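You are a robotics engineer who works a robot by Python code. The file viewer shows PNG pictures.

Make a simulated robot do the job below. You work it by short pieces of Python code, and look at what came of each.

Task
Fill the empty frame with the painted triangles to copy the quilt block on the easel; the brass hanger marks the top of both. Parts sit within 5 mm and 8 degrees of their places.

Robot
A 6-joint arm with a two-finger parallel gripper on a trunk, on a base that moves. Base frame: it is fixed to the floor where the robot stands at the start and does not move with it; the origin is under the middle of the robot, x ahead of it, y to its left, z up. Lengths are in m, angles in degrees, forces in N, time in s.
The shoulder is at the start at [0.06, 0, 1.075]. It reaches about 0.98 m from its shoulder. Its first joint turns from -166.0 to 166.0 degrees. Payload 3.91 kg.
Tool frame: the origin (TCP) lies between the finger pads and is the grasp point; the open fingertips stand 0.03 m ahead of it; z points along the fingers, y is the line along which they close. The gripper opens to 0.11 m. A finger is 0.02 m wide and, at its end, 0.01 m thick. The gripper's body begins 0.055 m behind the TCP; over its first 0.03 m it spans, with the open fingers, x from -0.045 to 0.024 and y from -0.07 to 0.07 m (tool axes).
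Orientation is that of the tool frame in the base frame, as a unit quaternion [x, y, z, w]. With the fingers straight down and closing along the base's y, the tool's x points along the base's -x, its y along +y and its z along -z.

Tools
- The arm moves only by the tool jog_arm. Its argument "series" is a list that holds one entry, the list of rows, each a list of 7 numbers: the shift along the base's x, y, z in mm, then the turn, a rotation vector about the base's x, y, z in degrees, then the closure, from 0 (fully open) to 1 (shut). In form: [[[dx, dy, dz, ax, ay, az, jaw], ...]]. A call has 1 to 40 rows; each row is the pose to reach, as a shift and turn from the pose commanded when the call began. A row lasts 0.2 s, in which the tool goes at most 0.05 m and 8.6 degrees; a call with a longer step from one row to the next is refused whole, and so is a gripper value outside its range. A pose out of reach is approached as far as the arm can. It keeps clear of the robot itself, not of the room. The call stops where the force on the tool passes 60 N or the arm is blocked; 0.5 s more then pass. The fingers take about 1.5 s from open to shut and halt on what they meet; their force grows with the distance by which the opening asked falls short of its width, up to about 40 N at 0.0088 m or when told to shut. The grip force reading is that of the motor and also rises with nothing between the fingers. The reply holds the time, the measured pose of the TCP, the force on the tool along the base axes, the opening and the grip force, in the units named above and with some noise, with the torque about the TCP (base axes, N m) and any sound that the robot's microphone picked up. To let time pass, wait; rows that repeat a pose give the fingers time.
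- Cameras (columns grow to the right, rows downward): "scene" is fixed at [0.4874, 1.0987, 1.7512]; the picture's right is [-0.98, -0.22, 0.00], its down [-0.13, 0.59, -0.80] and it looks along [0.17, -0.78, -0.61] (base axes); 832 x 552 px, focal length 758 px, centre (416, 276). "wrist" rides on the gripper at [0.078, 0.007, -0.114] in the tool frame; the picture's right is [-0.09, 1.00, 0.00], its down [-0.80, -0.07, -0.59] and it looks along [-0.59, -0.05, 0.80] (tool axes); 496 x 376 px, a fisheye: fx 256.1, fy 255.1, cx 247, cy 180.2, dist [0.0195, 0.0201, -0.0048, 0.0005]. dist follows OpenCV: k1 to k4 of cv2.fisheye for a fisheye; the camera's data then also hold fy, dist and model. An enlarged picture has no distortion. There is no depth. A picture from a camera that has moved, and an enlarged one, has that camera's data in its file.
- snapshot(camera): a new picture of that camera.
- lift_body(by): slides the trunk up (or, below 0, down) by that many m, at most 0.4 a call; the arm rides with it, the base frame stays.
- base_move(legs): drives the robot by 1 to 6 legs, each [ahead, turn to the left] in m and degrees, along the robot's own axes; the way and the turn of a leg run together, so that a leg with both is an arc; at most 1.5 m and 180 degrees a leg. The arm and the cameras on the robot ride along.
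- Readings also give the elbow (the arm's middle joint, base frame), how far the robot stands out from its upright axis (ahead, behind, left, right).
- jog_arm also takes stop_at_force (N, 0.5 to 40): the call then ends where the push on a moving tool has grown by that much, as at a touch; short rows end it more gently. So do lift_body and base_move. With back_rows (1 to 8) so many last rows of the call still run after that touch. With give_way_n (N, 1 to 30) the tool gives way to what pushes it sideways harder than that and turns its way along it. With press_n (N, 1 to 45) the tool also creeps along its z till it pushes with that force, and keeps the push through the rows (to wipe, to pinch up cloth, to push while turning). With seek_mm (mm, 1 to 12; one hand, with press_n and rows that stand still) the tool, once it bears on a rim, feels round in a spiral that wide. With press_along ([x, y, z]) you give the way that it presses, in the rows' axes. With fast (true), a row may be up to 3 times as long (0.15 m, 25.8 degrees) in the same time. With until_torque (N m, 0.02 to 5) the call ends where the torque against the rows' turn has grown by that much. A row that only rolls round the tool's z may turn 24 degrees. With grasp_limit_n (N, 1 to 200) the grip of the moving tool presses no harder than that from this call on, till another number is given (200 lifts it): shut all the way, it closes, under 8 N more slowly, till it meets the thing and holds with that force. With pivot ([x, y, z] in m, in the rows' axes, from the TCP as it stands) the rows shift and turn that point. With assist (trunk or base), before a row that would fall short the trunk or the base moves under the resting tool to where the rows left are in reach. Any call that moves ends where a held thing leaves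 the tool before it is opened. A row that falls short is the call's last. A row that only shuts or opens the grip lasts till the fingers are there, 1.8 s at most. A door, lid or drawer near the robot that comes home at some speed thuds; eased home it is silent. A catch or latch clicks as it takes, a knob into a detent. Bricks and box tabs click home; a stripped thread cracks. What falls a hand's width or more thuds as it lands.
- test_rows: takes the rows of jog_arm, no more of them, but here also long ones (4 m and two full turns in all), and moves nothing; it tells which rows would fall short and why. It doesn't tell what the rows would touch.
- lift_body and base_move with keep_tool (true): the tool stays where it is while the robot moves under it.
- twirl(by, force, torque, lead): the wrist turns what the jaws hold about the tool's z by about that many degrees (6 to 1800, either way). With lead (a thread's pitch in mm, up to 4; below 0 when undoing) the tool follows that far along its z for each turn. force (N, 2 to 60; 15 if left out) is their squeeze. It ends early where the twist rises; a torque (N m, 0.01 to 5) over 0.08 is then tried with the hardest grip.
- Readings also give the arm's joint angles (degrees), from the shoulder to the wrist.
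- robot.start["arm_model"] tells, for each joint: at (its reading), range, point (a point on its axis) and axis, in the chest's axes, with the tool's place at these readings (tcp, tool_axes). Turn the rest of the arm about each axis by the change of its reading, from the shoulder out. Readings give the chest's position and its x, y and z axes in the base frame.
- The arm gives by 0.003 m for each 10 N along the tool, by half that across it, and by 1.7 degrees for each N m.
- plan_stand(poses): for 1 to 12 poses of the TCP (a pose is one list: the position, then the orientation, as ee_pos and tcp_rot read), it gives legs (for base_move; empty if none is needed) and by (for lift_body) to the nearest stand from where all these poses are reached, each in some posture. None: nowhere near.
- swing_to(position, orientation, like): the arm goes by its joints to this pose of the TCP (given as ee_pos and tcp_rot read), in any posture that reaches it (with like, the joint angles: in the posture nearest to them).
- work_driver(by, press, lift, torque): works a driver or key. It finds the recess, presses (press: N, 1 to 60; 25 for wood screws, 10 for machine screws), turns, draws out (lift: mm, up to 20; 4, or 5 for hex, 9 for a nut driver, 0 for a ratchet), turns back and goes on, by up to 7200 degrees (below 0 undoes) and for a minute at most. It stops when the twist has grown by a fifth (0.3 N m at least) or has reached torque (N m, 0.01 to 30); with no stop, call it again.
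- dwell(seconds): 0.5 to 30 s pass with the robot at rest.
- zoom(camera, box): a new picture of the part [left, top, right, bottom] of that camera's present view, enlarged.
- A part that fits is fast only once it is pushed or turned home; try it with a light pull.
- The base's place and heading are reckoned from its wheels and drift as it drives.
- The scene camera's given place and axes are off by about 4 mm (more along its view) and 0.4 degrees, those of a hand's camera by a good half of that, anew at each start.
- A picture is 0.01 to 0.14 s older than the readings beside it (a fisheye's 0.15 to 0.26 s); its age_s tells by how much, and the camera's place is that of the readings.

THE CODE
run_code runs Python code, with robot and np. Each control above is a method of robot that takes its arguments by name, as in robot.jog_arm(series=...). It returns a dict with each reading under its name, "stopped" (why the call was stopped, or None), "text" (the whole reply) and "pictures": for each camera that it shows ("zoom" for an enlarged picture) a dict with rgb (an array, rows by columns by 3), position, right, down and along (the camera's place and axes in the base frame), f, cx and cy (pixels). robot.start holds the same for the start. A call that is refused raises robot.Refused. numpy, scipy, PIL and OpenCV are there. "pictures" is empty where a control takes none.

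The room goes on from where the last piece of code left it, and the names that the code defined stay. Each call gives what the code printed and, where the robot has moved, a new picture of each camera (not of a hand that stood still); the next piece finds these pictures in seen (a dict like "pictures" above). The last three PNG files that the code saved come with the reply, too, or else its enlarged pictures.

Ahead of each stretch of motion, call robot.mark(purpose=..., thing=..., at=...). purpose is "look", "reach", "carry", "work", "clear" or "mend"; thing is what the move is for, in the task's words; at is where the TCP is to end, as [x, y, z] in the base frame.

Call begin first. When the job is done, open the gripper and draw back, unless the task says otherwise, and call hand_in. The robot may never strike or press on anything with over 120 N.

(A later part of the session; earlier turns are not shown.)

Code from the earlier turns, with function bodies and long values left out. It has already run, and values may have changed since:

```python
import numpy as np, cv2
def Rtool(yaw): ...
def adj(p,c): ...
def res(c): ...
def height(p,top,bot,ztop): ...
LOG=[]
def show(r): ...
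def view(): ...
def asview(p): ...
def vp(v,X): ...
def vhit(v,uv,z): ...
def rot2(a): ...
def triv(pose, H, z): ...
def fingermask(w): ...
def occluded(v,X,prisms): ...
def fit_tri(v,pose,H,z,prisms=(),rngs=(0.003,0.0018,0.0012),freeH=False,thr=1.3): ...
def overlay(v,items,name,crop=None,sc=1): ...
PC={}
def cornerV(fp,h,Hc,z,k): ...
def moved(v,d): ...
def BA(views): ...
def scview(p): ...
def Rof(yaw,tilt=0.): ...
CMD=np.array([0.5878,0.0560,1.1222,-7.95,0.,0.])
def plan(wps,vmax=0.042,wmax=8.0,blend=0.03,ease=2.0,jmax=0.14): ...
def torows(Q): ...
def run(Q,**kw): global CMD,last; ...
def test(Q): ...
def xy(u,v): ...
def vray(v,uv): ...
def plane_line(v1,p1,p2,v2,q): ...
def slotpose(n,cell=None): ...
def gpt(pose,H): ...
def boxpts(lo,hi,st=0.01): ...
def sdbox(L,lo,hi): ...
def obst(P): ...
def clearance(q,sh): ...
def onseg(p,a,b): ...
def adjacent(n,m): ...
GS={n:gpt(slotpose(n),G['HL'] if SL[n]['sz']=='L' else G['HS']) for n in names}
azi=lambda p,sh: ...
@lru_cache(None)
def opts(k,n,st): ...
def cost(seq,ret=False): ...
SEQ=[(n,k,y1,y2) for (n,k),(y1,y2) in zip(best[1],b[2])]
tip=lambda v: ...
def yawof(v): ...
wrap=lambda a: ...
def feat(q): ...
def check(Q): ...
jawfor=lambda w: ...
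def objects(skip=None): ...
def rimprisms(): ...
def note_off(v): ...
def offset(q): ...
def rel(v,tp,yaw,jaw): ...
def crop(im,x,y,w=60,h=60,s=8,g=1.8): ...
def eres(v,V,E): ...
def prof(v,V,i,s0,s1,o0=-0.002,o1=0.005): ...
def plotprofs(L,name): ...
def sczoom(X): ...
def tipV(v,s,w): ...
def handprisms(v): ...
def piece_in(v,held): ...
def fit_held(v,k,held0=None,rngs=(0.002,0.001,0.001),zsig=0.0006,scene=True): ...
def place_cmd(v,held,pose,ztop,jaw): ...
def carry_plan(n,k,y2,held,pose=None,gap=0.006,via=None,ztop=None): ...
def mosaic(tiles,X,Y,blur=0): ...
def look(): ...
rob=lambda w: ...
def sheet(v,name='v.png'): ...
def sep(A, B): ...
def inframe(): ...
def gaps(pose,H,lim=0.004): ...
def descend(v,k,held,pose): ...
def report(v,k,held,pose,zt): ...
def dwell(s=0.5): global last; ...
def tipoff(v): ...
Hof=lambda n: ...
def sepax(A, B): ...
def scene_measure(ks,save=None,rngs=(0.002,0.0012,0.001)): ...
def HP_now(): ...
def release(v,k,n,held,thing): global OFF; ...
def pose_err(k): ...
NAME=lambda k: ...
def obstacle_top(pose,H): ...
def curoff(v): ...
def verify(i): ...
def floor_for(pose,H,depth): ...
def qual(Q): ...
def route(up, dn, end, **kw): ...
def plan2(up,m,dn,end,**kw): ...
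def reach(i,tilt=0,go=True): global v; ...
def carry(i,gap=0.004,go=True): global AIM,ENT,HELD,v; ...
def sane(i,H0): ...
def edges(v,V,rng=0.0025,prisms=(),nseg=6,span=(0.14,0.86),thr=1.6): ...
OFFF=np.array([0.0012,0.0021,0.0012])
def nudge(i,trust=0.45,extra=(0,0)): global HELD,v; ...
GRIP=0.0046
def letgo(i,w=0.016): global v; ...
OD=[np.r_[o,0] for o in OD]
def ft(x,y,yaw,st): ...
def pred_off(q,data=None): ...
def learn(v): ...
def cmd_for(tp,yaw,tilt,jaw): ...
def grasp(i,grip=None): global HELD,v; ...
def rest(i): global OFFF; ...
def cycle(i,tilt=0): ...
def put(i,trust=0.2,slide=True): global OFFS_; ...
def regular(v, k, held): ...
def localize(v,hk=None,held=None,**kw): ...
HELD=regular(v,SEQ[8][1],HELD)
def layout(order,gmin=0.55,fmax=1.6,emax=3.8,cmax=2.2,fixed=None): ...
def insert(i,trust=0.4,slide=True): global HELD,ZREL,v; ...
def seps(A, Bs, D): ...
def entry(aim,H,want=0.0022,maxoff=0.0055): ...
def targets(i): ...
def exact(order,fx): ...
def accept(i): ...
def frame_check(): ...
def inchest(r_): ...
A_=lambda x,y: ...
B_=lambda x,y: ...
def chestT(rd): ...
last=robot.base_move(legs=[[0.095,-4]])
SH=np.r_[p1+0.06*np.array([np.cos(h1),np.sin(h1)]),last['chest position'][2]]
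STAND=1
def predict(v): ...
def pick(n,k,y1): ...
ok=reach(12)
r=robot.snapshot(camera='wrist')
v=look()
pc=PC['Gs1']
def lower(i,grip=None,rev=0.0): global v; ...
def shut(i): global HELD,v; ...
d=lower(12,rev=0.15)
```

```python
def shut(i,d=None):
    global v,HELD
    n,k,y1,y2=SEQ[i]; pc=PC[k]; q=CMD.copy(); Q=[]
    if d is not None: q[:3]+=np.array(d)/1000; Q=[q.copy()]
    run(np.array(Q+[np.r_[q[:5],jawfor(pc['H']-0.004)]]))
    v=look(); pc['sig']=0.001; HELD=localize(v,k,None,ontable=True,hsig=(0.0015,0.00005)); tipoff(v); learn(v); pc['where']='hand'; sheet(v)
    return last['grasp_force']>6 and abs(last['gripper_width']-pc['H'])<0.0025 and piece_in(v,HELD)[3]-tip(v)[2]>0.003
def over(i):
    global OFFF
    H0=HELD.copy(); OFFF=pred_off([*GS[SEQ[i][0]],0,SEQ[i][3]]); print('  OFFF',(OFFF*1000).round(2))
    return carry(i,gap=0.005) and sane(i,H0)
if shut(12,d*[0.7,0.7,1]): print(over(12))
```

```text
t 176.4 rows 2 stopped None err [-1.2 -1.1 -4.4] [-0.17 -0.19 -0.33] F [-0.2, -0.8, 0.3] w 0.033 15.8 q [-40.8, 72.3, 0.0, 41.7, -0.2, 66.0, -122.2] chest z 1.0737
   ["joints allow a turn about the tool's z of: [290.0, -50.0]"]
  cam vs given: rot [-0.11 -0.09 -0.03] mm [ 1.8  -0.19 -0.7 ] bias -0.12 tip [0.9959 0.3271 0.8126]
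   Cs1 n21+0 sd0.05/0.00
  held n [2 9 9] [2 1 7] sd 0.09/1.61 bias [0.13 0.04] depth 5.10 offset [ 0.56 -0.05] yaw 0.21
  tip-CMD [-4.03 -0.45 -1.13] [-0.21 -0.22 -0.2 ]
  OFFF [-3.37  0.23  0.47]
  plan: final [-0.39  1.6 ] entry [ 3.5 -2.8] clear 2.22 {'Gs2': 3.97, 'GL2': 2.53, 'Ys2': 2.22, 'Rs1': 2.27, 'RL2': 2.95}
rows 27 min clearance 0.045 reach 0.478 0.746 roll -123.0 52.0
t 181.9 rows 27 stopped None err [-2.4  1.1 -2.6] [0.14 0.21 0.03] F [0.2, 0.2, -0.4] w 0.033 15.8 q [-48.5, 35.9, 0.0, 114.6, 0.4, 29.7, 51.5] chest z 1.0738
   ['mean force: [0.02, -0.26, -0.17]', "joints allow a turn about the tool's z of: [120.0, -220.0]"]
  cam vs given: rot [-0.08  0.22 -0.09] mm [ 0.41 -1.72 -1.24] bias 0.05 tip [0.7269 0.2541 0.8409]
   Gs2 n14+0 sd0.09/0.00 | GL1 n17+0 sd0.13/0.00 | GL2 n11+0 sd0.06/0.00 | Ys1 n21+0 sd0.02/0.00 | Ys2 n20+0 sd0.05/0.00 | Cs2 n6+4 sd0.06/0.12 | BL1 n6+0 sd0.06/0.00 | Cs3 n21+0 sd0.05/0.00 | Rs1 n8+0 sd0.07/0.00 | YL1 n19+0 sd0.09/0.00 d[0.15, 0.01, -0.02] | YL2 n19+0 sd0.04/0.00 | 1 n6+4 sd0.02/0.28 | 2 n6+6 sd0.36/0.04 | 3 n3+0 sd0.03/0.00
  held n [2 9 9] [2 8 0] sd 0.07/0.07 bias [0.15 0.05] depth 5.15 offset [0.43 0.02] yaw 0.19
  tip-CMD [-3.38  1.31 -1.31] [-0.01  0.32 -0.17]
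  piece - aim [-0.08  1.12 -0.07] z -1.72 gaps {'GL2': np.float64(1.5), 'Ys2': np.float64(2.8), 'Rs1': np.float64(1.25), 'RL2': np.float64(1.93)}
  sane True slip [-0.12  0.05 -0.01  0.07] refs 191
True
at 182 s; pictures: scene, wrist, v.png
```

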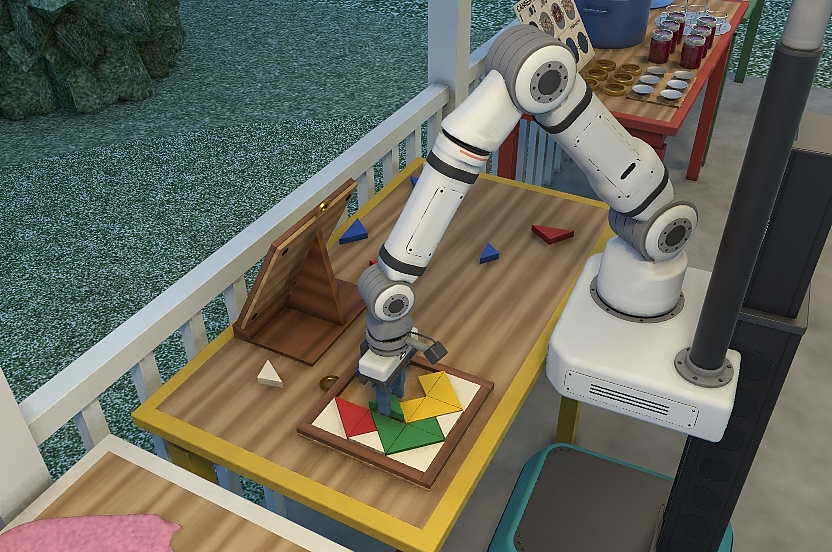

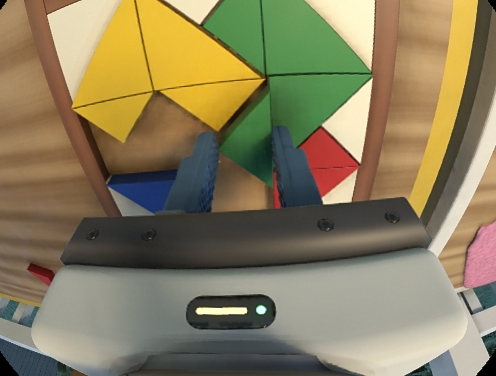

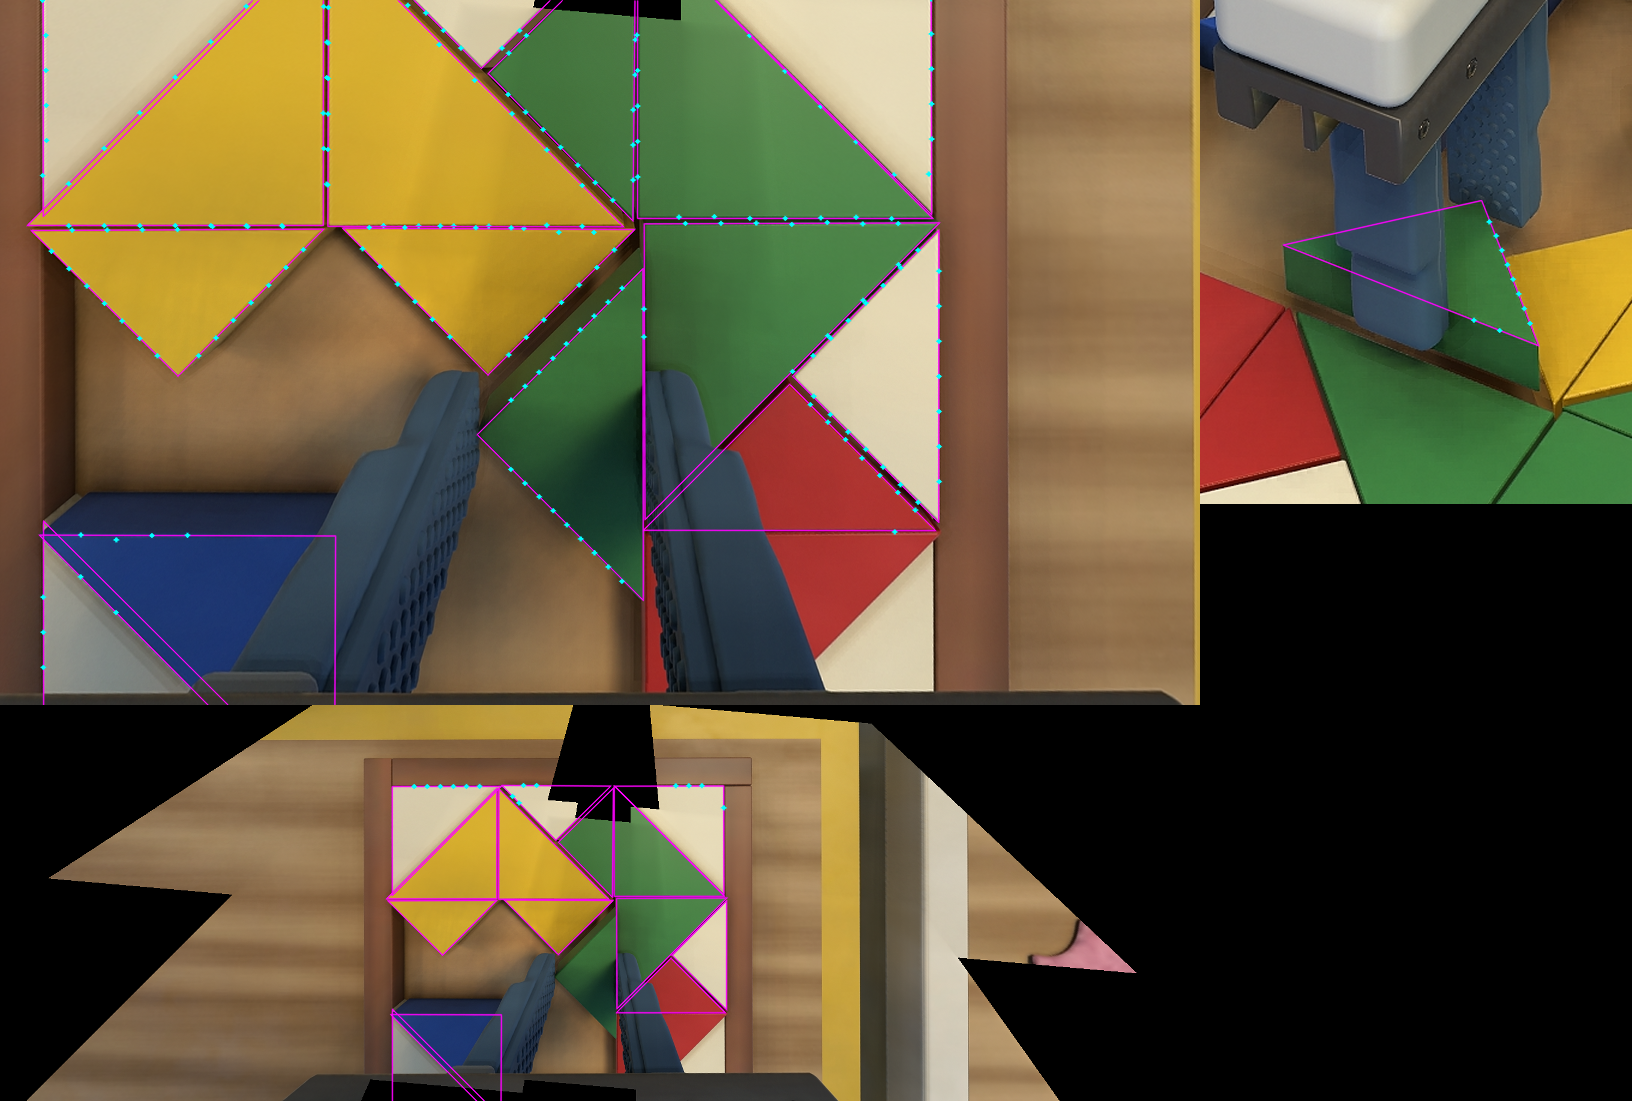

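```python
j=[i for i,d_ in enumerate(OD) if d_[6]==1][0]; OD[j][5]-=2.1
_po=pred_off
def pred_off(q,data=None): return _po(q,data)+[0,0,last['chest position'][2]-1.0738]
def learn(v): OD.append(np.r_[v['cmd'][[0,1,3]],(curoff(v)-[0,0,v['read']['chest position'][2]-1.0738])*1000,STAND])
learn(v)
st,e,cm=put(12,trust=0.3)
```

```text
expected [-3.38  0.8  -1.23]
  drop 6.4 move [  0.1   -0.77 -11.98   0.07]
t 183.9 rows 9 stopped None err [-1.7  1.1 -2. ] [ 0.13  0.1  -0.04] F [-0.7, 0.8, -0.3] w 0.033 16.0 q [-48.8, 37.0, 0.0, 114.9, 0.4, 28.2, 51.8] chest z 1.0737
   ['mean force: [0.34, 0.52, 0.2]', "joints allow a turn about the tool's z of: [120.0, -220.0]"]
  cam vs given: rot [-0.02  0.14 -0.08] mm [ 2.95 -1.91 -1.04] bias 0.07 tip [0.7245 0.255  0.8298]
   Gs2 n15+0 sd0.07/0.00 | GL1 n18+0 sd0.14/0.00 | GL2 n11+0 sd0.07/0.00 | Ys1 n21+0 sd0.03/0.00 | Ys2 n12+0 sd0.04/0.00 | Cs2 n6+4 sd0.06/0.10 | BL1 n5+0 sd0.09/0.00 | Cs3 n21+0 sd0.03/0.00 | Rs1 n8+0 sd0.05/0.00 | YL1 n19+0 sd0.13/0.00 | YL2 n19+0 sd0.03/0.00 | 1 n6+4 sd0.03/0.28 | 2 n6+6 sd0.27/0.04
  held n [2 9 9] [2 8 0] sd 0.07/0.07 bias [0.15 0.06] depth 5.13 offset [0.45 0.02] yaw 0.21
  tip-CMD [-2.39  0.22 -0.38] [ 0.01  0.27 -0.18]
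  piece - aim [ 1.01 -0.75 -0.01] z 0.85 gaps {'Gs2': np.float64(2.84), 'GL1': np.float64(3.25), 'GL2': np.float64(1.25), 'Ys2': np.float64(1.19), 'Rs1': np.float64(1.48), 'YL1': np.float64(3.3), 'RL2': np.float64(1.79)}
  later clearances creamR 2.06 creamB 1.45 sideSB 2.87 sideLB 1.36 sideLR 1.43 midR 2.10 midB 1.82 | squeezed []
at 184 s; pictures: scene, wrist, v.png
```

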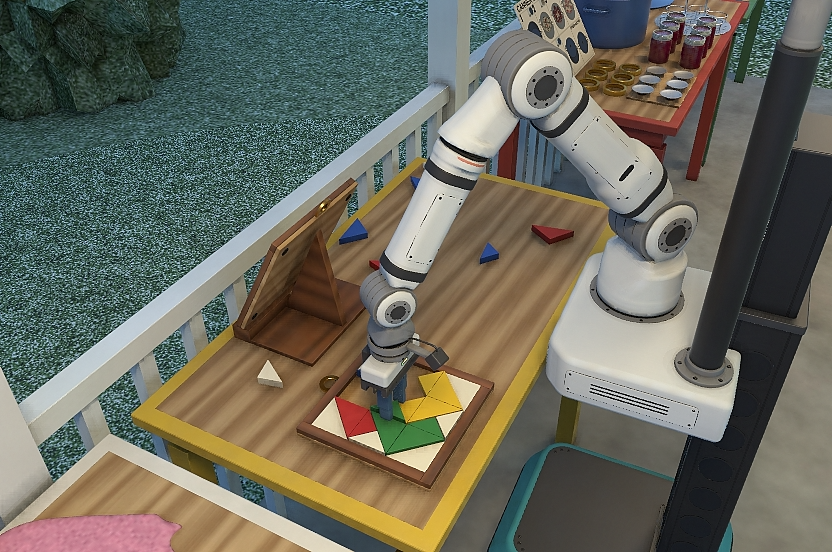

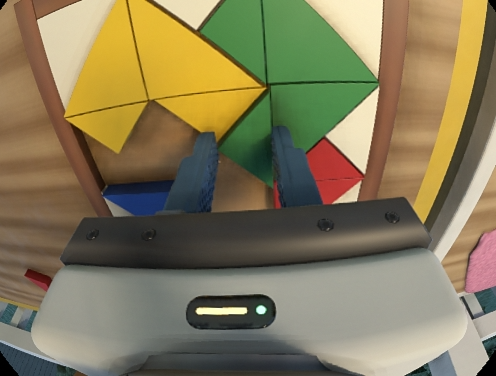

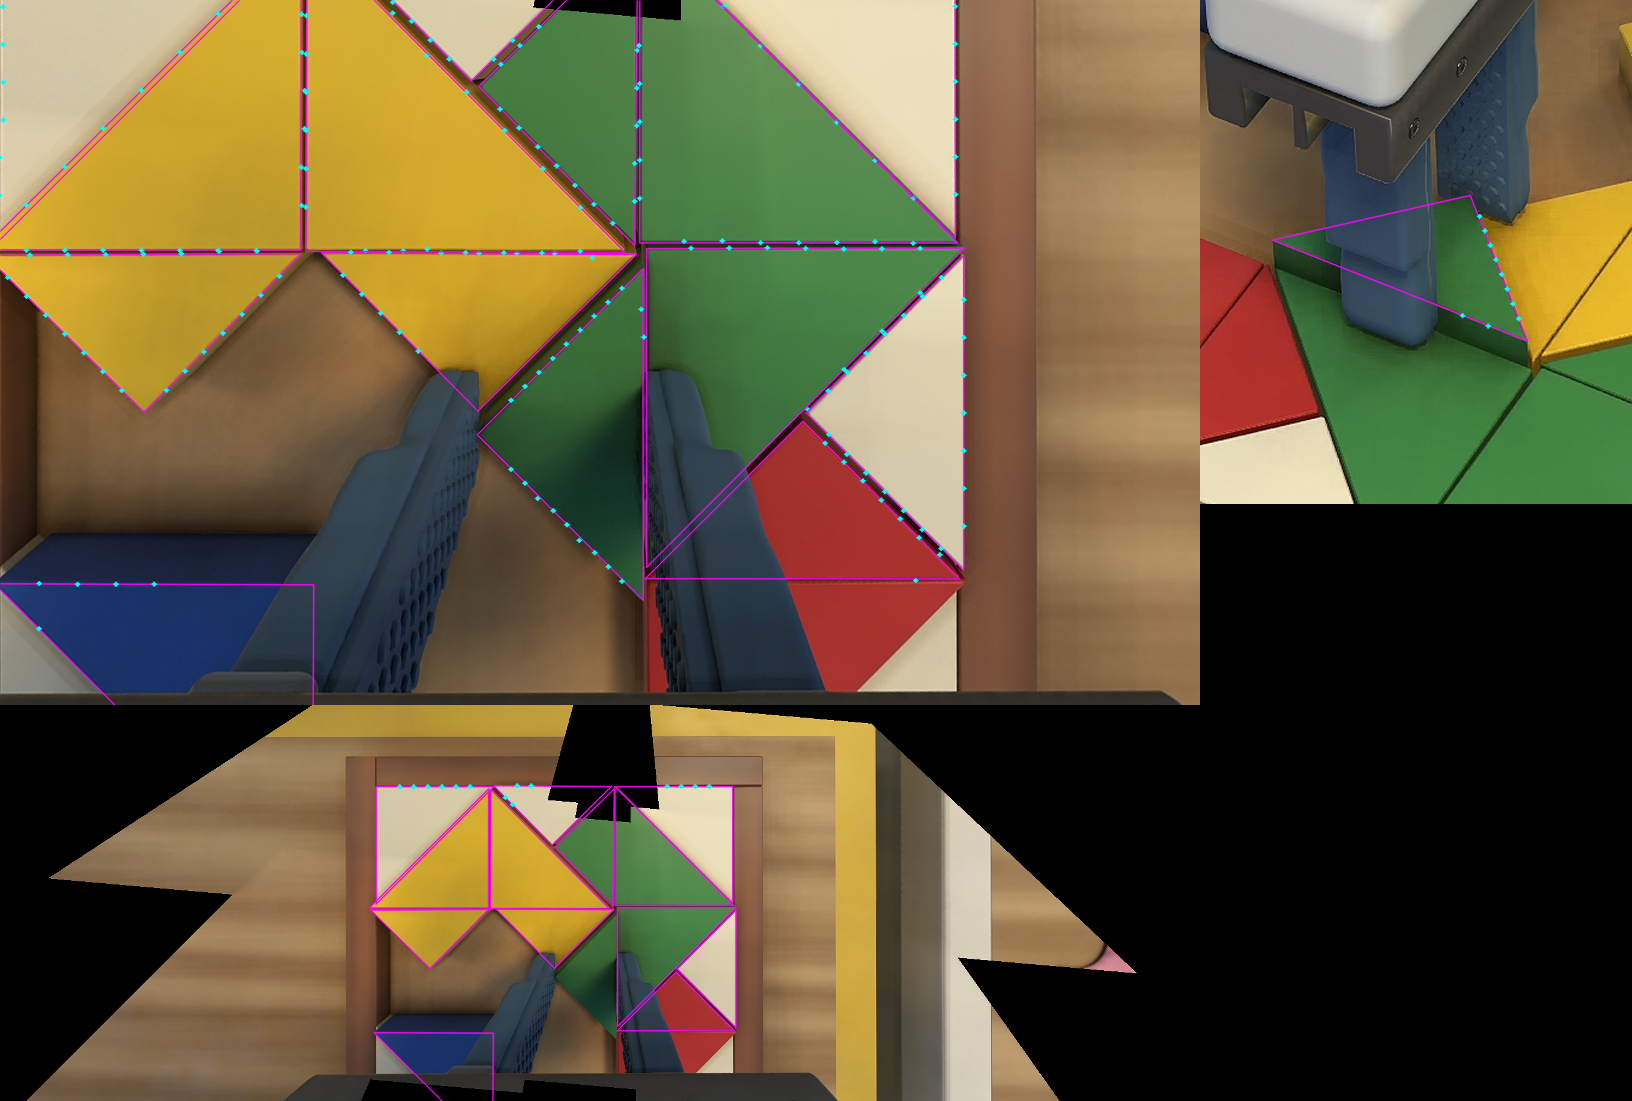

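```python
e=nudge(12,trust=0.9); cm=accept(12)
if np.hypot(*e[:2])<0.9: letgo(12); import os; os.remove('r.png')
```

```text
nudge [-0.91  0.69 -0.43  0.01]
t 184.7 rows 3 stopped None err [-2.8  0.  -2.6] [ 0.13  0.1  -0.05] F [0.5, 0.5, 0.5] w 0.033 16.3 q [-49.1, 37.0, 0.0, 115.1, 0.4, 28.0, 52.1] chest z 1.0737
   ['mean force: [-0.06, 0.23, -0.01]', "joints allow a turn about the tool's z of: [120.0, -220.0]"]
  cam vs given: rot [-0.03  0.13 -0.14] mm [ 1.84 -1.54 -1.07] bias 0.06 tip [0.7225 0.2561 0.8292]
   Gs2 n15+0 sd0.08/0.00 | GL1 n18+0 sd0.13/0.00 | GL2 n10+0 sd0.06/0.00 | Ys1 n21+0 sd0.04/0.00 | Ys2 n11+0 sd0.16/0.00 d[-0.14, -0.03, 0.02] | Cs2 n8+4 sd0.04/0.11 d[-0.06, -0.13, -0.04] | BL1 n4+0 sd0.10/0.00 | Cs3 n21+0 sd0.03/0.00 | Rs1 n8+0 sd0.05/0.00 | YL1 n19+0 sd0.08/0.00 | YL2 n19+0 sd0.03/0.00 | 1 n6+3 sd0.02/0.29 | 2 n6+6 sd0.25/0.03
  held n [2 9 9] [2 8 0] sd 0.09/0.15 bias [0.16 0.07] depth 5.21 offset [0.42 0.04] yaw 0.24
  tip-CMD [-3.48  0.66 -0.52] [ 0.01  0.3  -0.21]
  piece - aim [-1.01  0.4  -0.02] z 0.36 gaps {'Gs2': np.float64(1.69), 'GL1': np.float64(0.92), 'GL2': np.float64(0.64), 'Ys2': np.float64(0.15), 'Rs1': np.float64(2.67), 'YL1': np.float64(2.12)}
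  later clearances creamR 2.06 creamB 1.43 sideSB 2.87 sideLB 1.36 sideLR 2.43 midR 2.11 midB 1.82 | squeezed []
at 185 s; pictures: scene, wrist, v.png
```

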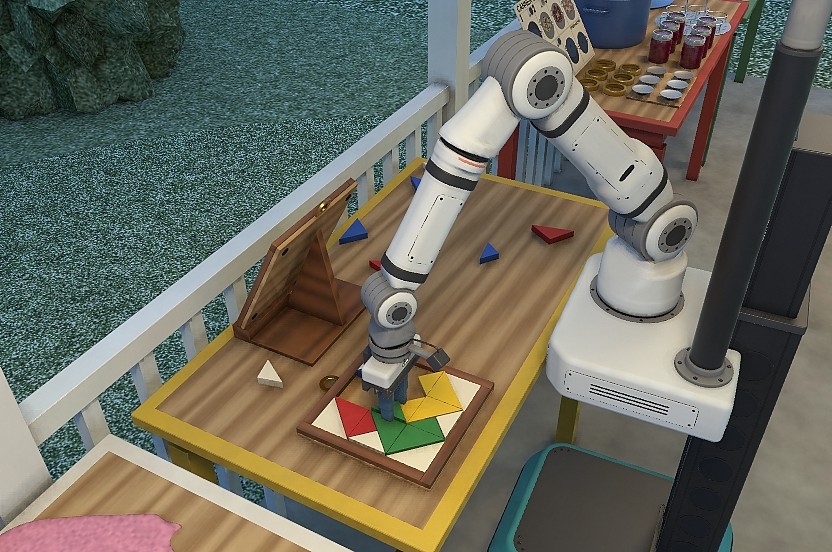

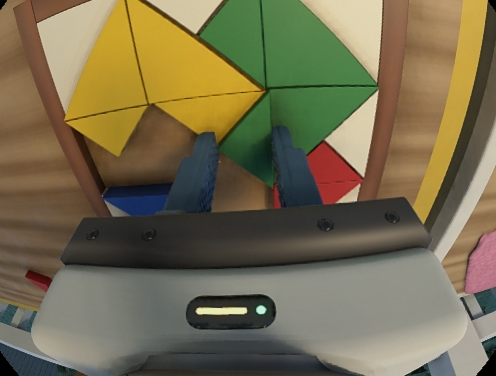

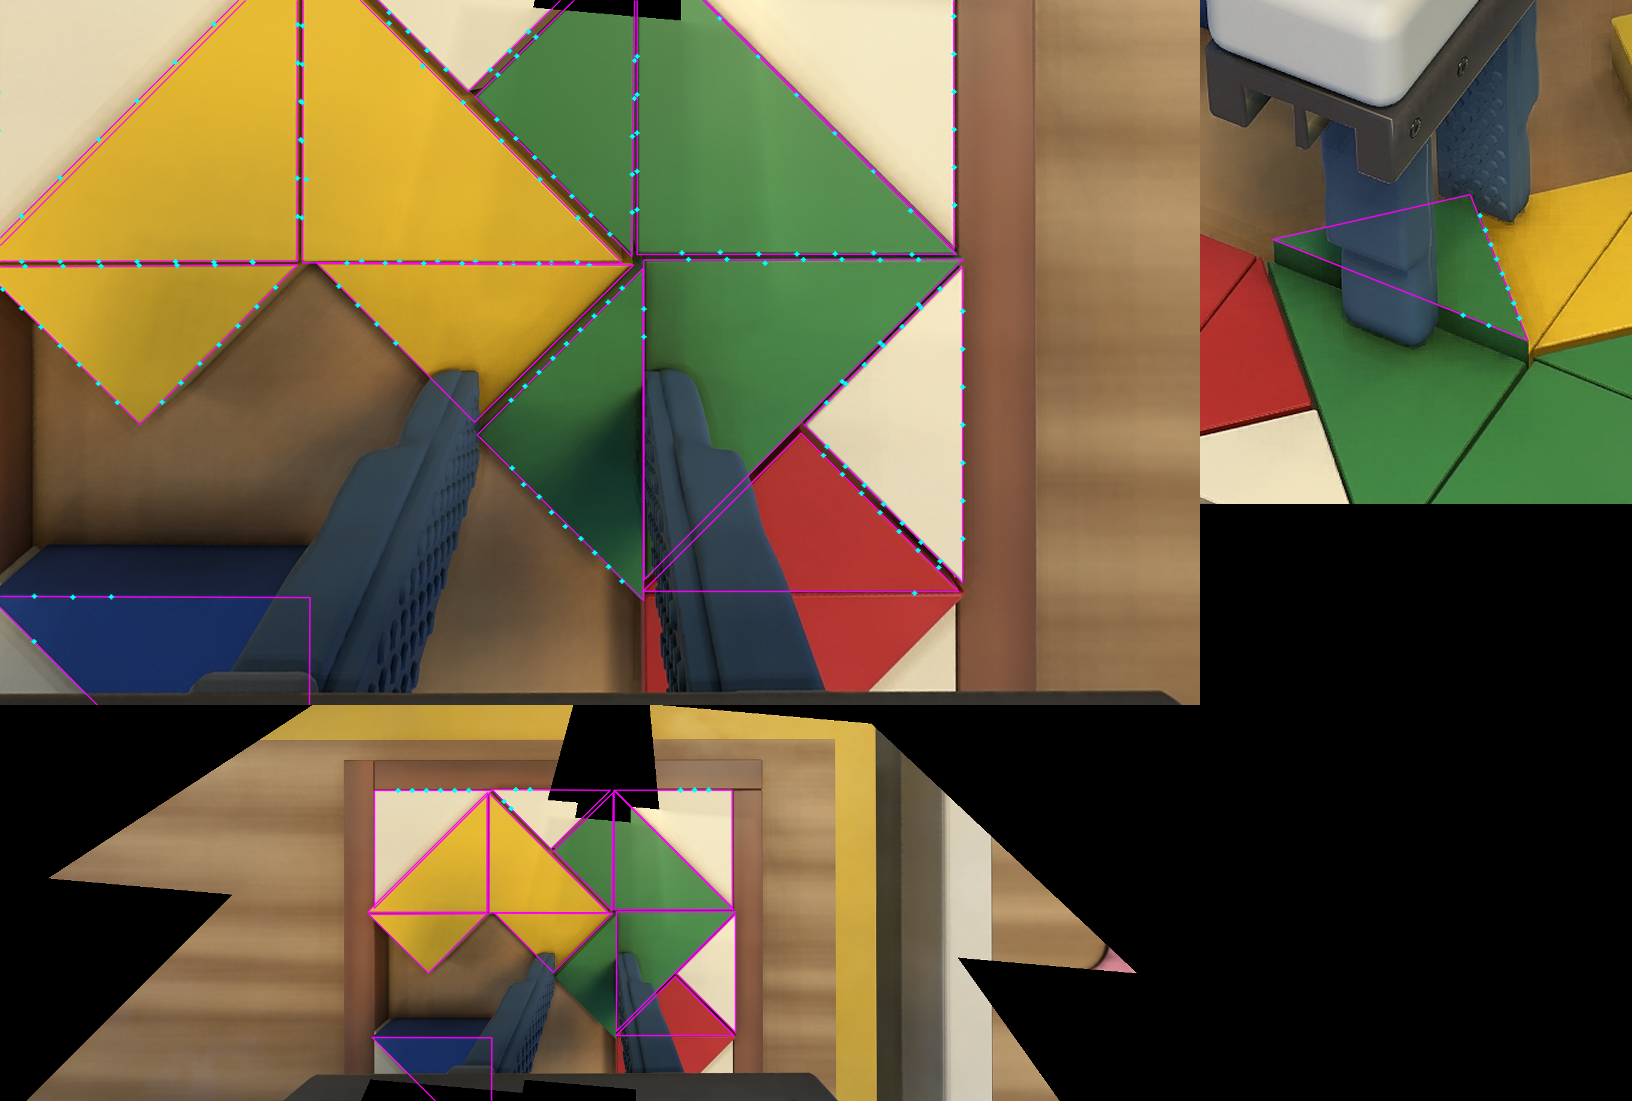

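```python
import os
learn(v); letgo(12); os.remove('r.png')
pc=PC['Cs1']; y1=SEQ[13][2]
for tl in (0,-5,-8,-10,-12,-15):
    q=cmd_for(np.r_[gpt(pc['pose'],pc['H']),pc['z']-GRIP],y1,tl,0.6); q2=q.copy(); q2[:3]+=pred_off(q)
    print(tl,np.round(clearance(q2,SH),4),np.round(clearance(q2+[0,0,0.05,0,0,0],SH),4))
reach(13,tilt=-10,go=False)
```

```text
t 185.5 rows 1 stopped None err [-1.5  1.2 -2.3] [ 0.13  0.1  -0.05] F [0.0, 0.4, -0.4] w 0.049 0.0 q [-49.1, 36.9, 0.0, 115.1, 0.4, 28.2, 52.1] chest z 1.0737
   ['mean force: [-0.19, 0.06, -0.05]', "joints allow a turn about the tool's z of: [120.0, -220.0]"]
  cam vs given: rot [-0.09  0.19 -0.13] mm [ 1.97 -0.53 -1.43] bias 0.09 tip [0.7225 0.2563 0.8302]
   Gs1 n21+0 sd0.12/0.00 d[0.56, -0.95, -0.21] | Gs2 n15+0 sd0.08/0.00 | GL1 n18+0 sd0.12/0.00 | GL2 n17+0 sd0.12/0.00 d[0.22, 0.25, -0.28] | Ys1 n21+0 sd0.04/0.00 | Ys2 n18+0 sd0.06/0.00 d[-0.26, 0.68, 0.13] | Cs2 n8+4 sd0.04/0.11 | Cs3 n15+0 sd0.02/0.00 | YL1 n19+0 sd0.06/0.00 | YL2 n19+0 sd0.02/0.00 | 1 n6+3 sd0.04/0.32 | 2 n6+6 sd0.32/0.02
  in tool axes: hand moved [-0.02  0.17] piece moved [ 0.8  -0.77] turned -0.21
t 186.4 rows 2 stopped None err [-1.6  1.  -0.5] [ 0.13  0.1  -0.05] F [-0.4, 0.8, 0.1] w 0.049 0.1 q [-49.0, 34.4, 0.0, 115.0, 0.3, 30.8, 52.1] chest z 1.0737
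   ["joints allow a turn about the tool's z of: [120.0, -220.0]"]
0 [0.0056 0.6678] [0.0138 0.6676]
-5 [0.0194 0.6605] [0.0228 0.6602]
-8 [0.0261 0.6564] [0.0265 0.656 ]
-10 [0.0311 0.6538] [0.0293 0.6534]
-12 [0.0366 0.6514] [0.0323 0.6508]
-15 [0.0456 0.648 ] [0.037  0.6471]
rows 11 min clearance 0.03 reach 0.477 0.657 roll 52.0 68.0
at 186 s; pictures: scene, wrist, 1207_zoom.png, 1208_zoom.png, 1209_zoom.png
```

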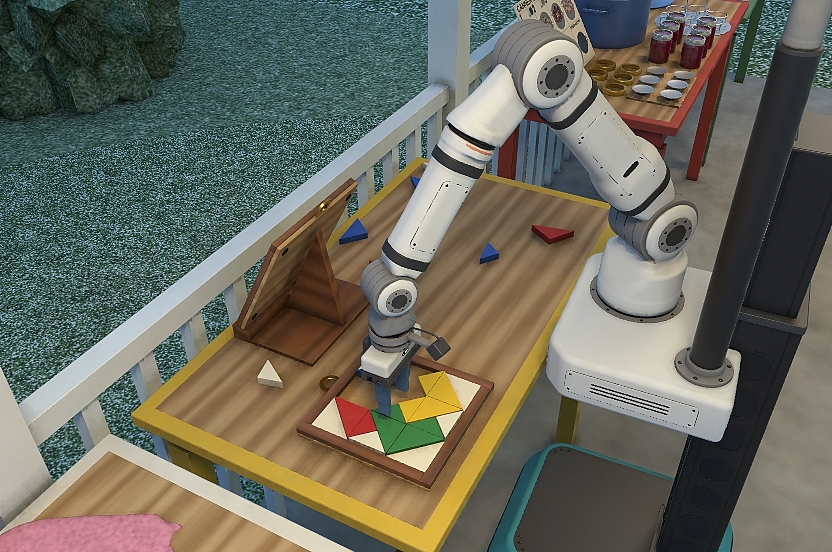

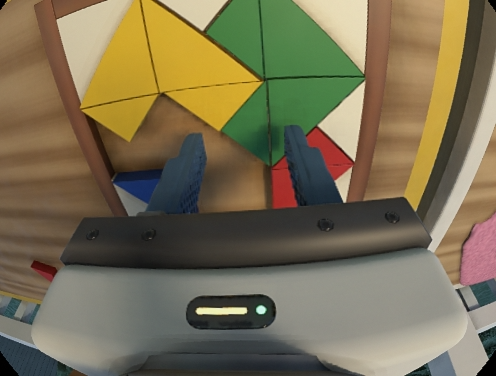

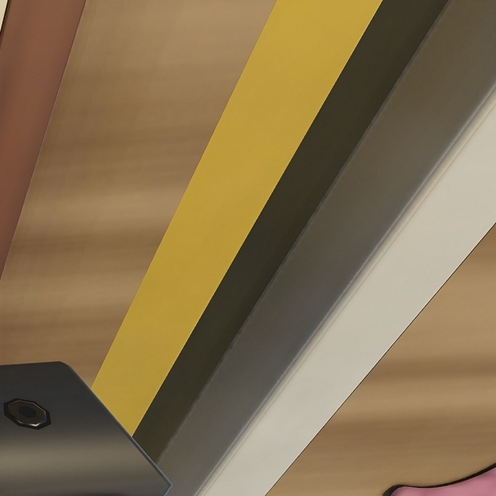

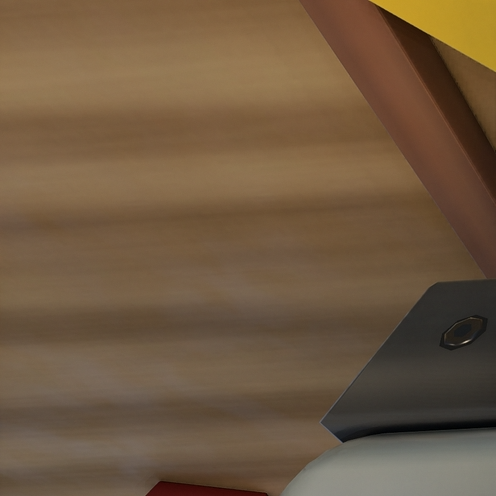

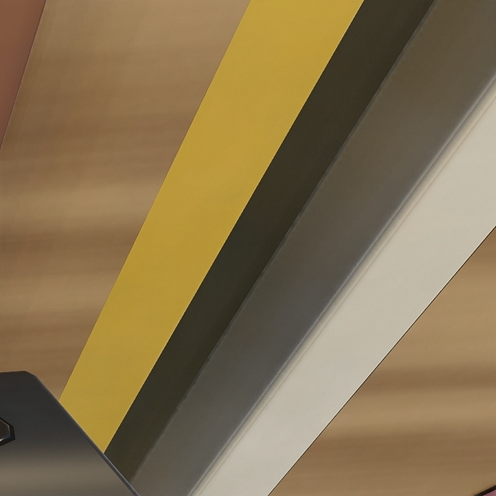

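```python
ok=reach(13,tilt=-8); print(ok); verify(12); scene_measure(['Ys2','GL2'])
```

```text
rows 11 min clearance 0.027 reach 0.477 0.659 roll 52.0 68.0
t 189.4 rows 11 stopped None err [-2.6 -0.1 -2.4] [0.05 0.   0.33] F [0.0, -0.4, 0.1] w 0.049 0.0 q [-35.9, 55.4, 0.0, 74.7, -10.2, 47.6, 77.0] chest z 1.0737
   ["joints allow a turn about the tool's z of: [90.0, -250.0]"]
  cam vs given: rot [ 0.   -0.03 -0.01] mm [ 0.96 -0.88 -1.61] bias 0.05 tip [0.9658 0.2107 0.8293]
   Cs1 n21+0 sd0.02/0.00 d[0.15, -0.28, -0.15] | BL1 n0+8 sd0.00/0.08 | 0 n0+4 sd0.00/0.13 | 3 n0+11 sd0.00/0.07
  tip-CMD [-5.95  0.07 -1.27] [ 0.1  -0.01  0.08]
  to grasp [  2.27  -0.66 -16.26]
True
  scene Gs1 [8 8 8] mean 0.03 sd 0.02 moved [ 0.    0.26 -0.19]
   midG drop 6.7 shift to apex, along [0.52 0.73] off nominal [-0.84  1.31 -0.42] {'Gs2': 2.0, 'GL1': 1.64, 'GL2': 1.38, 'Ys2': 0.26, 'Rs1': 2.69, 'YL1': 2.42, 'RL2': 3.32}
  scene Ys2 [8 8 8] mean 0.00 sd 0.03 moved [ 0.14 -0.86  0.  ]
  scene GL2 [8 8 8] mean 0.01 sd 0.02 moved [-0.24  0.02  0.41]
at 189 s; pictures: scene, wrist, v.png
```

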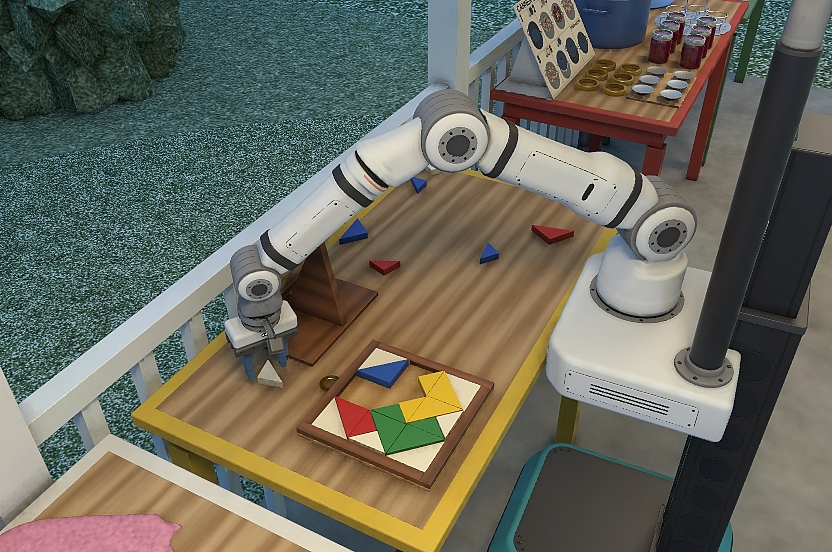

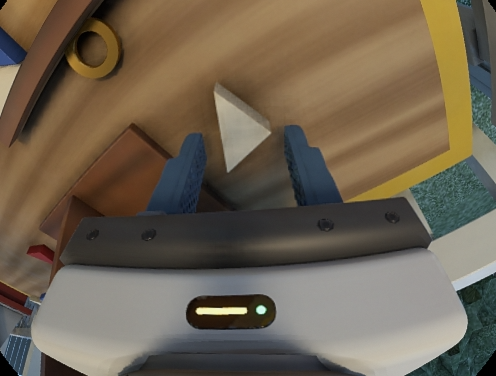

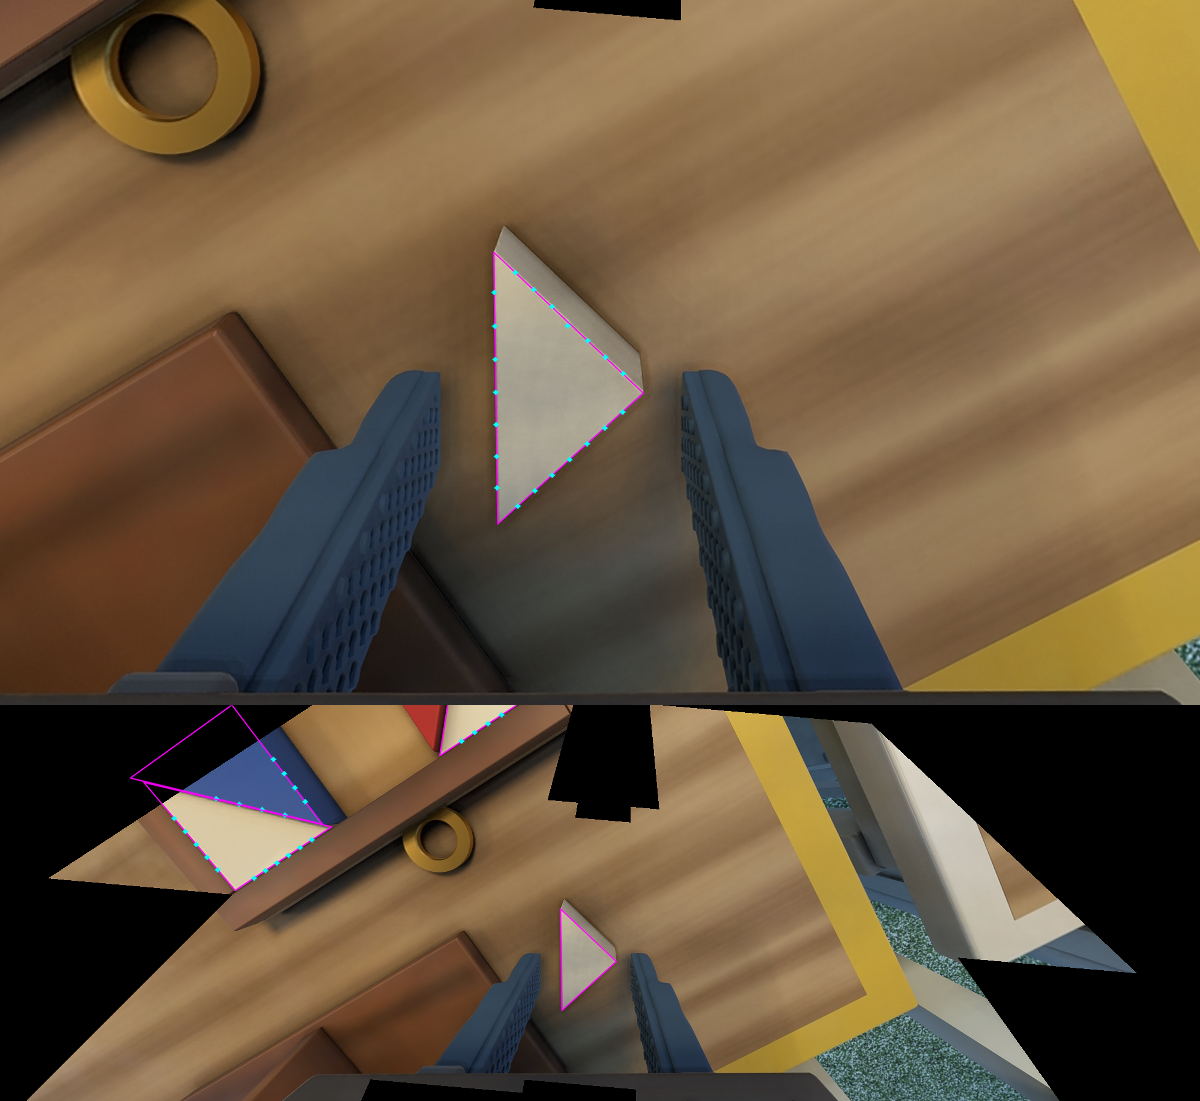

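```python
d=lower(13,rev=0.4)
if abs(d[:2]).max()<2.5 and abs(d[2])<2.5:
    dd=None if (abs(d[2])<0.9 and abs(d[:2]).max()<1.3) else d*[0.7,0.7,0.8]
    if shut(13,dd): print(over(13))
```

```text
t 190.6 rows 4 stopped None err [-1.8  0.4 -2.3] [-0.03  0.01 -0.01] F [-0.7, -0.2, -0.3] w 0.0417 0.1 q [-35.7, 57.3, 0.0, 73.8, -10.4, 46.7, 77.6] chest z 1.0737
   ["joints allow a turn about the tool's z of: [90.0, -250.0]"]
  cam vs given: rot [ 0.05 -0.13  0.  ] mm [ 1.66 -0.51 -0.49] bias 0.07 tip [0.969  0.2104 0.8148]
   Cs1 n20+0 sd0.02/0.00 | BL1 n0+4 sd0.00/0.07 | 3 n0+8 sd0.00/0.07
  tip-CMD [-4.11  0.21  0.55] [ 0.11 -0.11 -0.03]
  to grasp (tool axes) [-0.5  -0.92] -1.68
t 191.3 rows 2 stopped None err [-3.3  0.3 -3. ] [-0.03  0.01 -0.01] F [0.4, 0.5, -0.1] w 0.0331 15.2 q [-35.7, 57.3, 0.0, 74.1, -10.4, 46.5, 77.7] chest z 1.0737
   ["joints allow a turn about the tool's z of: [90.0, -250.0]"]
  cam vs given: rot [ 0.06 -0.06  0.1 ] mm [-0.73 -0.76 -0.8 ] bias 0.08 tip [0.9678 0.2107 0.813 ]
   BL1 n0+4 sd0.00/0.12 | 3 n0+7 sd0.00/0.13
  held n [ 3 10 10] [1 1 7] sd 0.03/0.05 bias [0.1  0.05] depth 4.69 offset [ 0.38 -0.14] yaw 0.14
  tip-CMD [-4.62  0.72  0.12] [ 0.13 -0.08  0.08]
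  OFFF [-3.82  1.42 -1.2 ]
  plan: final [0.26 0.63] entry [-1.5  0.8] clear 2.06 {'BL1': 2.06, 'RL2': 2.06, 'c0': 2.56, 'rim0': 2.21}
rows 22 min clearance 0.027 reach 0.5 0.66 roll -47.0 68.0
t 195.9 rows 22 stopped None err [ 0.6  1.1 -2.9] [ 0.03  0.09 -0.01] F [0.5, 0.5, -0.3] w 0.033 16.3 q [-37.3, 37.6, 0.0, 110.4, 13.3, 27.4, -61.1] chest z 1.0737
   ['mean force: [-0.3, 0.19, -0.58]', "joints allow a turn about the tool's z of: [230.0, -110.0]"]
  cam vs given: rot [ 0.02 -0.06 -0.09] mm [ 1.84 -1.57 -1.34] bias 0.02 tip [0.8045 0.2148 0.845 ]
   Gs1 n19+0 sd0.04/0.00 d[-0.15, -0.14, 0.04] | Gs2 n21+1 sd0.07/0.34 | GL1 n17+0 sd0.10/0.00 | GL2 n13+0 sd0.02/0.00 | Ys1 n17+3 sd0.05/0.26 | Ys2 n21+0 sd0.05/0.00 | Cs2 n10+11 sd0.06/0.06 d[0.13, 0.12, 0.03] | BL1 n18+0 sd0.06/0.00 | Cs3 n3+0 sd0.02/0.00 | YL1 n19+1 sd0.04/0.04 | RL2 n3+0 sd0.08/0.00 | YL2 n16+3 sd0.35/0.16 | 0 n3+0 sd0.02/0.00 | 1 n5+2 sd0.04/0.01 | 2 n0+12 sd0.00/0.06 | 3 n6+0 sd0.06/0.00
  held n [ 3 10 10] [3 7 1] sd 0.05/1.94 bias [0.08 0.04] depth 4.79 offset [ 0.31 -0.15] yaw 0.19
  tip-CMD [-2.02  1.12  0.78] [-0.02 -0.02 -0.08]
  piece - aim [ 1.79 -0.37  0.03] z 2.06 gaps {'BL1': np.float64(2.35), 'RL2': np.float64(2.24), 'c0': np.float64(1.2), 'c3': np.float64(2.83), 'rim0': np.float64(0.36)}
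  sane True slip [-0.   -0.07  0.01  0.08] refs 224
True
at 196 s; pictures: scene, wrist, v.png
```

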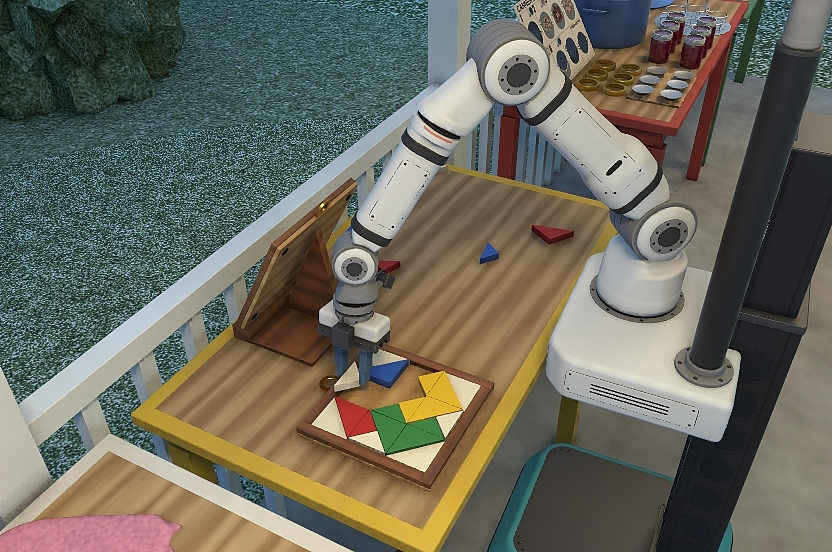

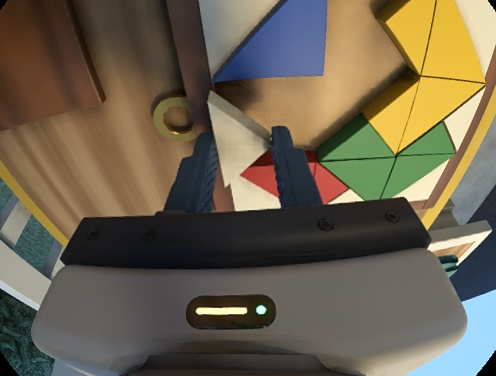

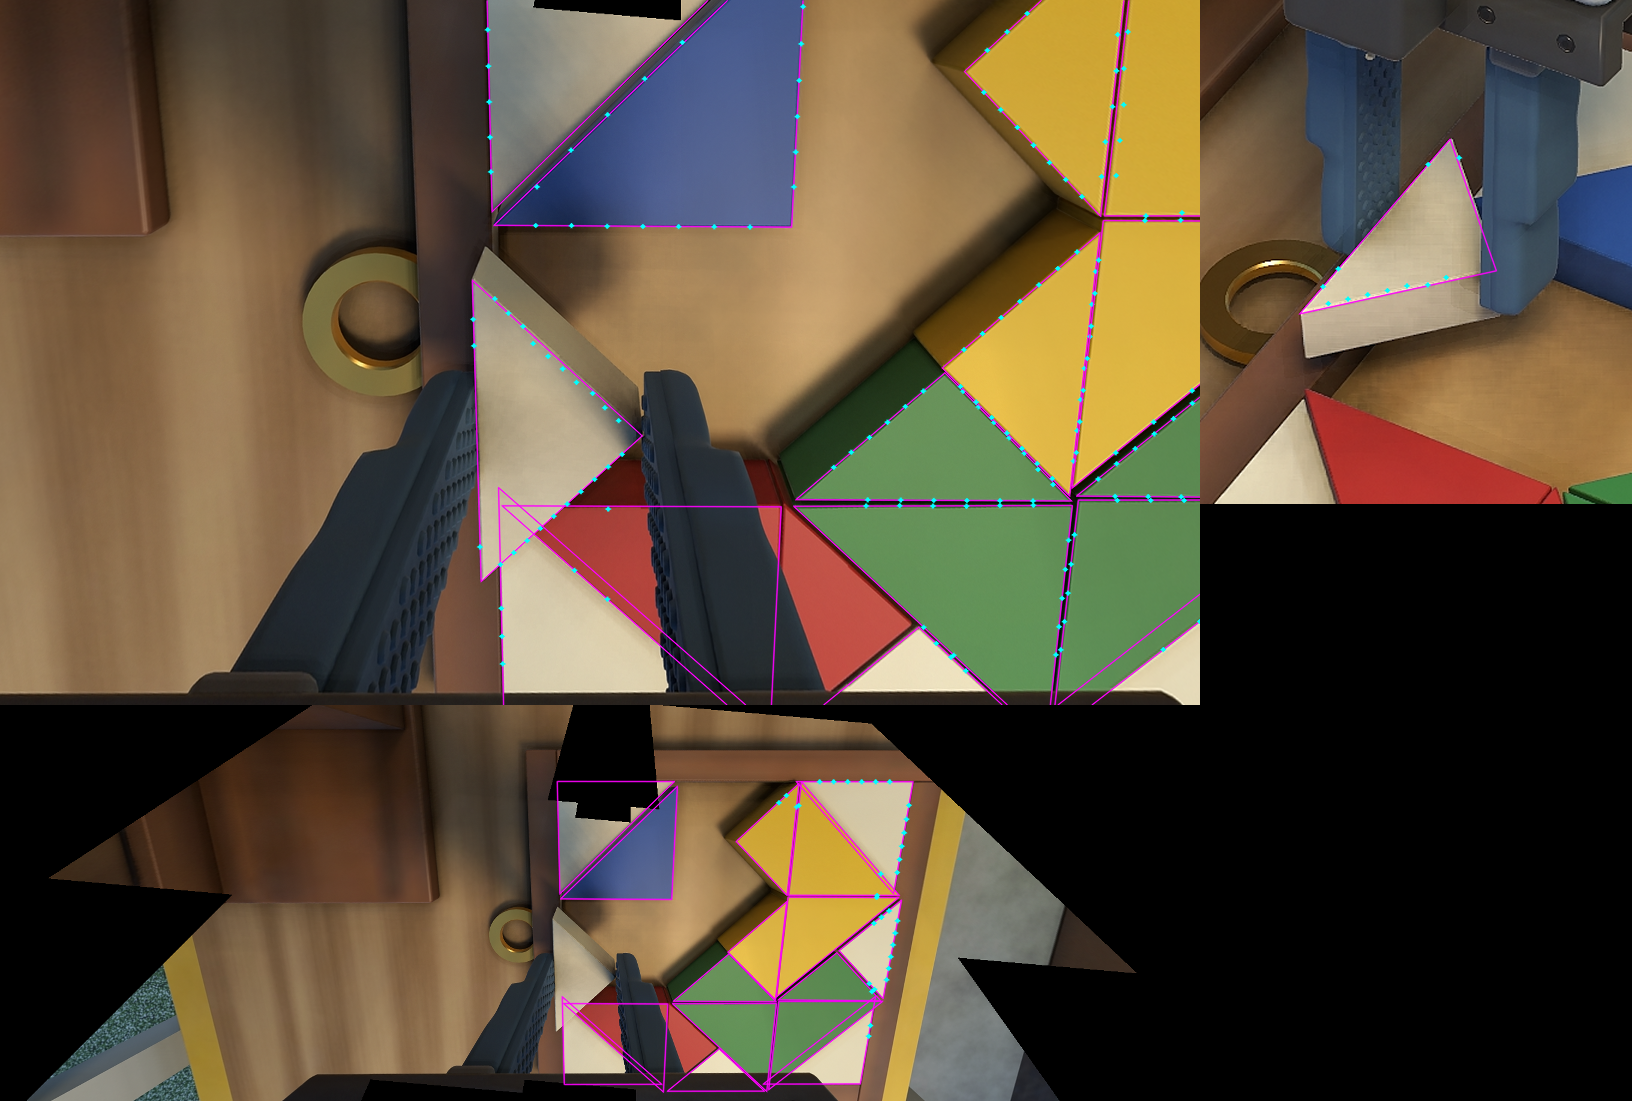

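```python
learn(v); st,e,cm=put(13,trust=0.55)
```

```text
expected [-3.46  1.37 -0.79]
  drop 2.4 move [ -1.15   0.26 -18.91  -0.03]
t 198.3 rows 11 stopped None err [-1.9  0.  -1.2] [0.03 0.09 0.02] F [0.1, 1.2, 0.5] w 0.033 15.8 q [-37.2, 39.6, 0.0, 110.5, 14.4, 25.3, -62.3] chest z 1.0737
   ['mean force: [0.16, 0.23, -0.23]', "joints allow a turn about the tool's z of: [230.0, -110.0]"]
  cam vs given: rot [-0.   -0.04 -0.19] mm [ 2.15 -1.31 -0.15] bias 0.01 tip [0.8039 0.2139 0.826 ]
   Gs1 n18+0 sd0.05/0.00 | Gs2 n11+8 sd0.06/0.29 | GL1 n6+4 sd0.02/0.39 | GL2 n7+0 sd0.04/0.00 | Ys1 n17+2 sd0.04/0.61 | Ys2 n21+0 sd0.05/0.00 | Cs2 n0+18 sd0.00/0.09 | BL1 n19+0 sd0.03/0.00 | YL1 n14+6 sd0.05/0.05 | RL2 n5+0 sd0.04/0.00 | YL2 n10+7 sd0.07/0.08 | 2 n0+10 sd0.00/0.06 | 3 n6+0 sd0.07/0.00
  held n [ 3 10 10] [3 7 1] sd 0.04/0.24 bias [0.11 0.04] depth 5.05 offset [-0.06 -0.07] yaw 0.19
  tip-CMD [-2.96  0.77  0.68] [-0.02 -0.03 -0.1 ]
  piece - aim [-0.42 -0.82 -0.02] z 0.86 gaps {'BL1': np.float64(1.11), 'RL2': np.float64(3.33), 'c0': np.float64(2.42), 'c3': np.float64(2.12), 'rim0': np.float64(0.73)}
  later clearances creamB 1.35 sideSB 2.62 sideLB 1.33 sideLR 1.89 midR 2.02 midB 1.94 | squeezed []
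at 198 s; pictures: scene, wrist, v.png
```

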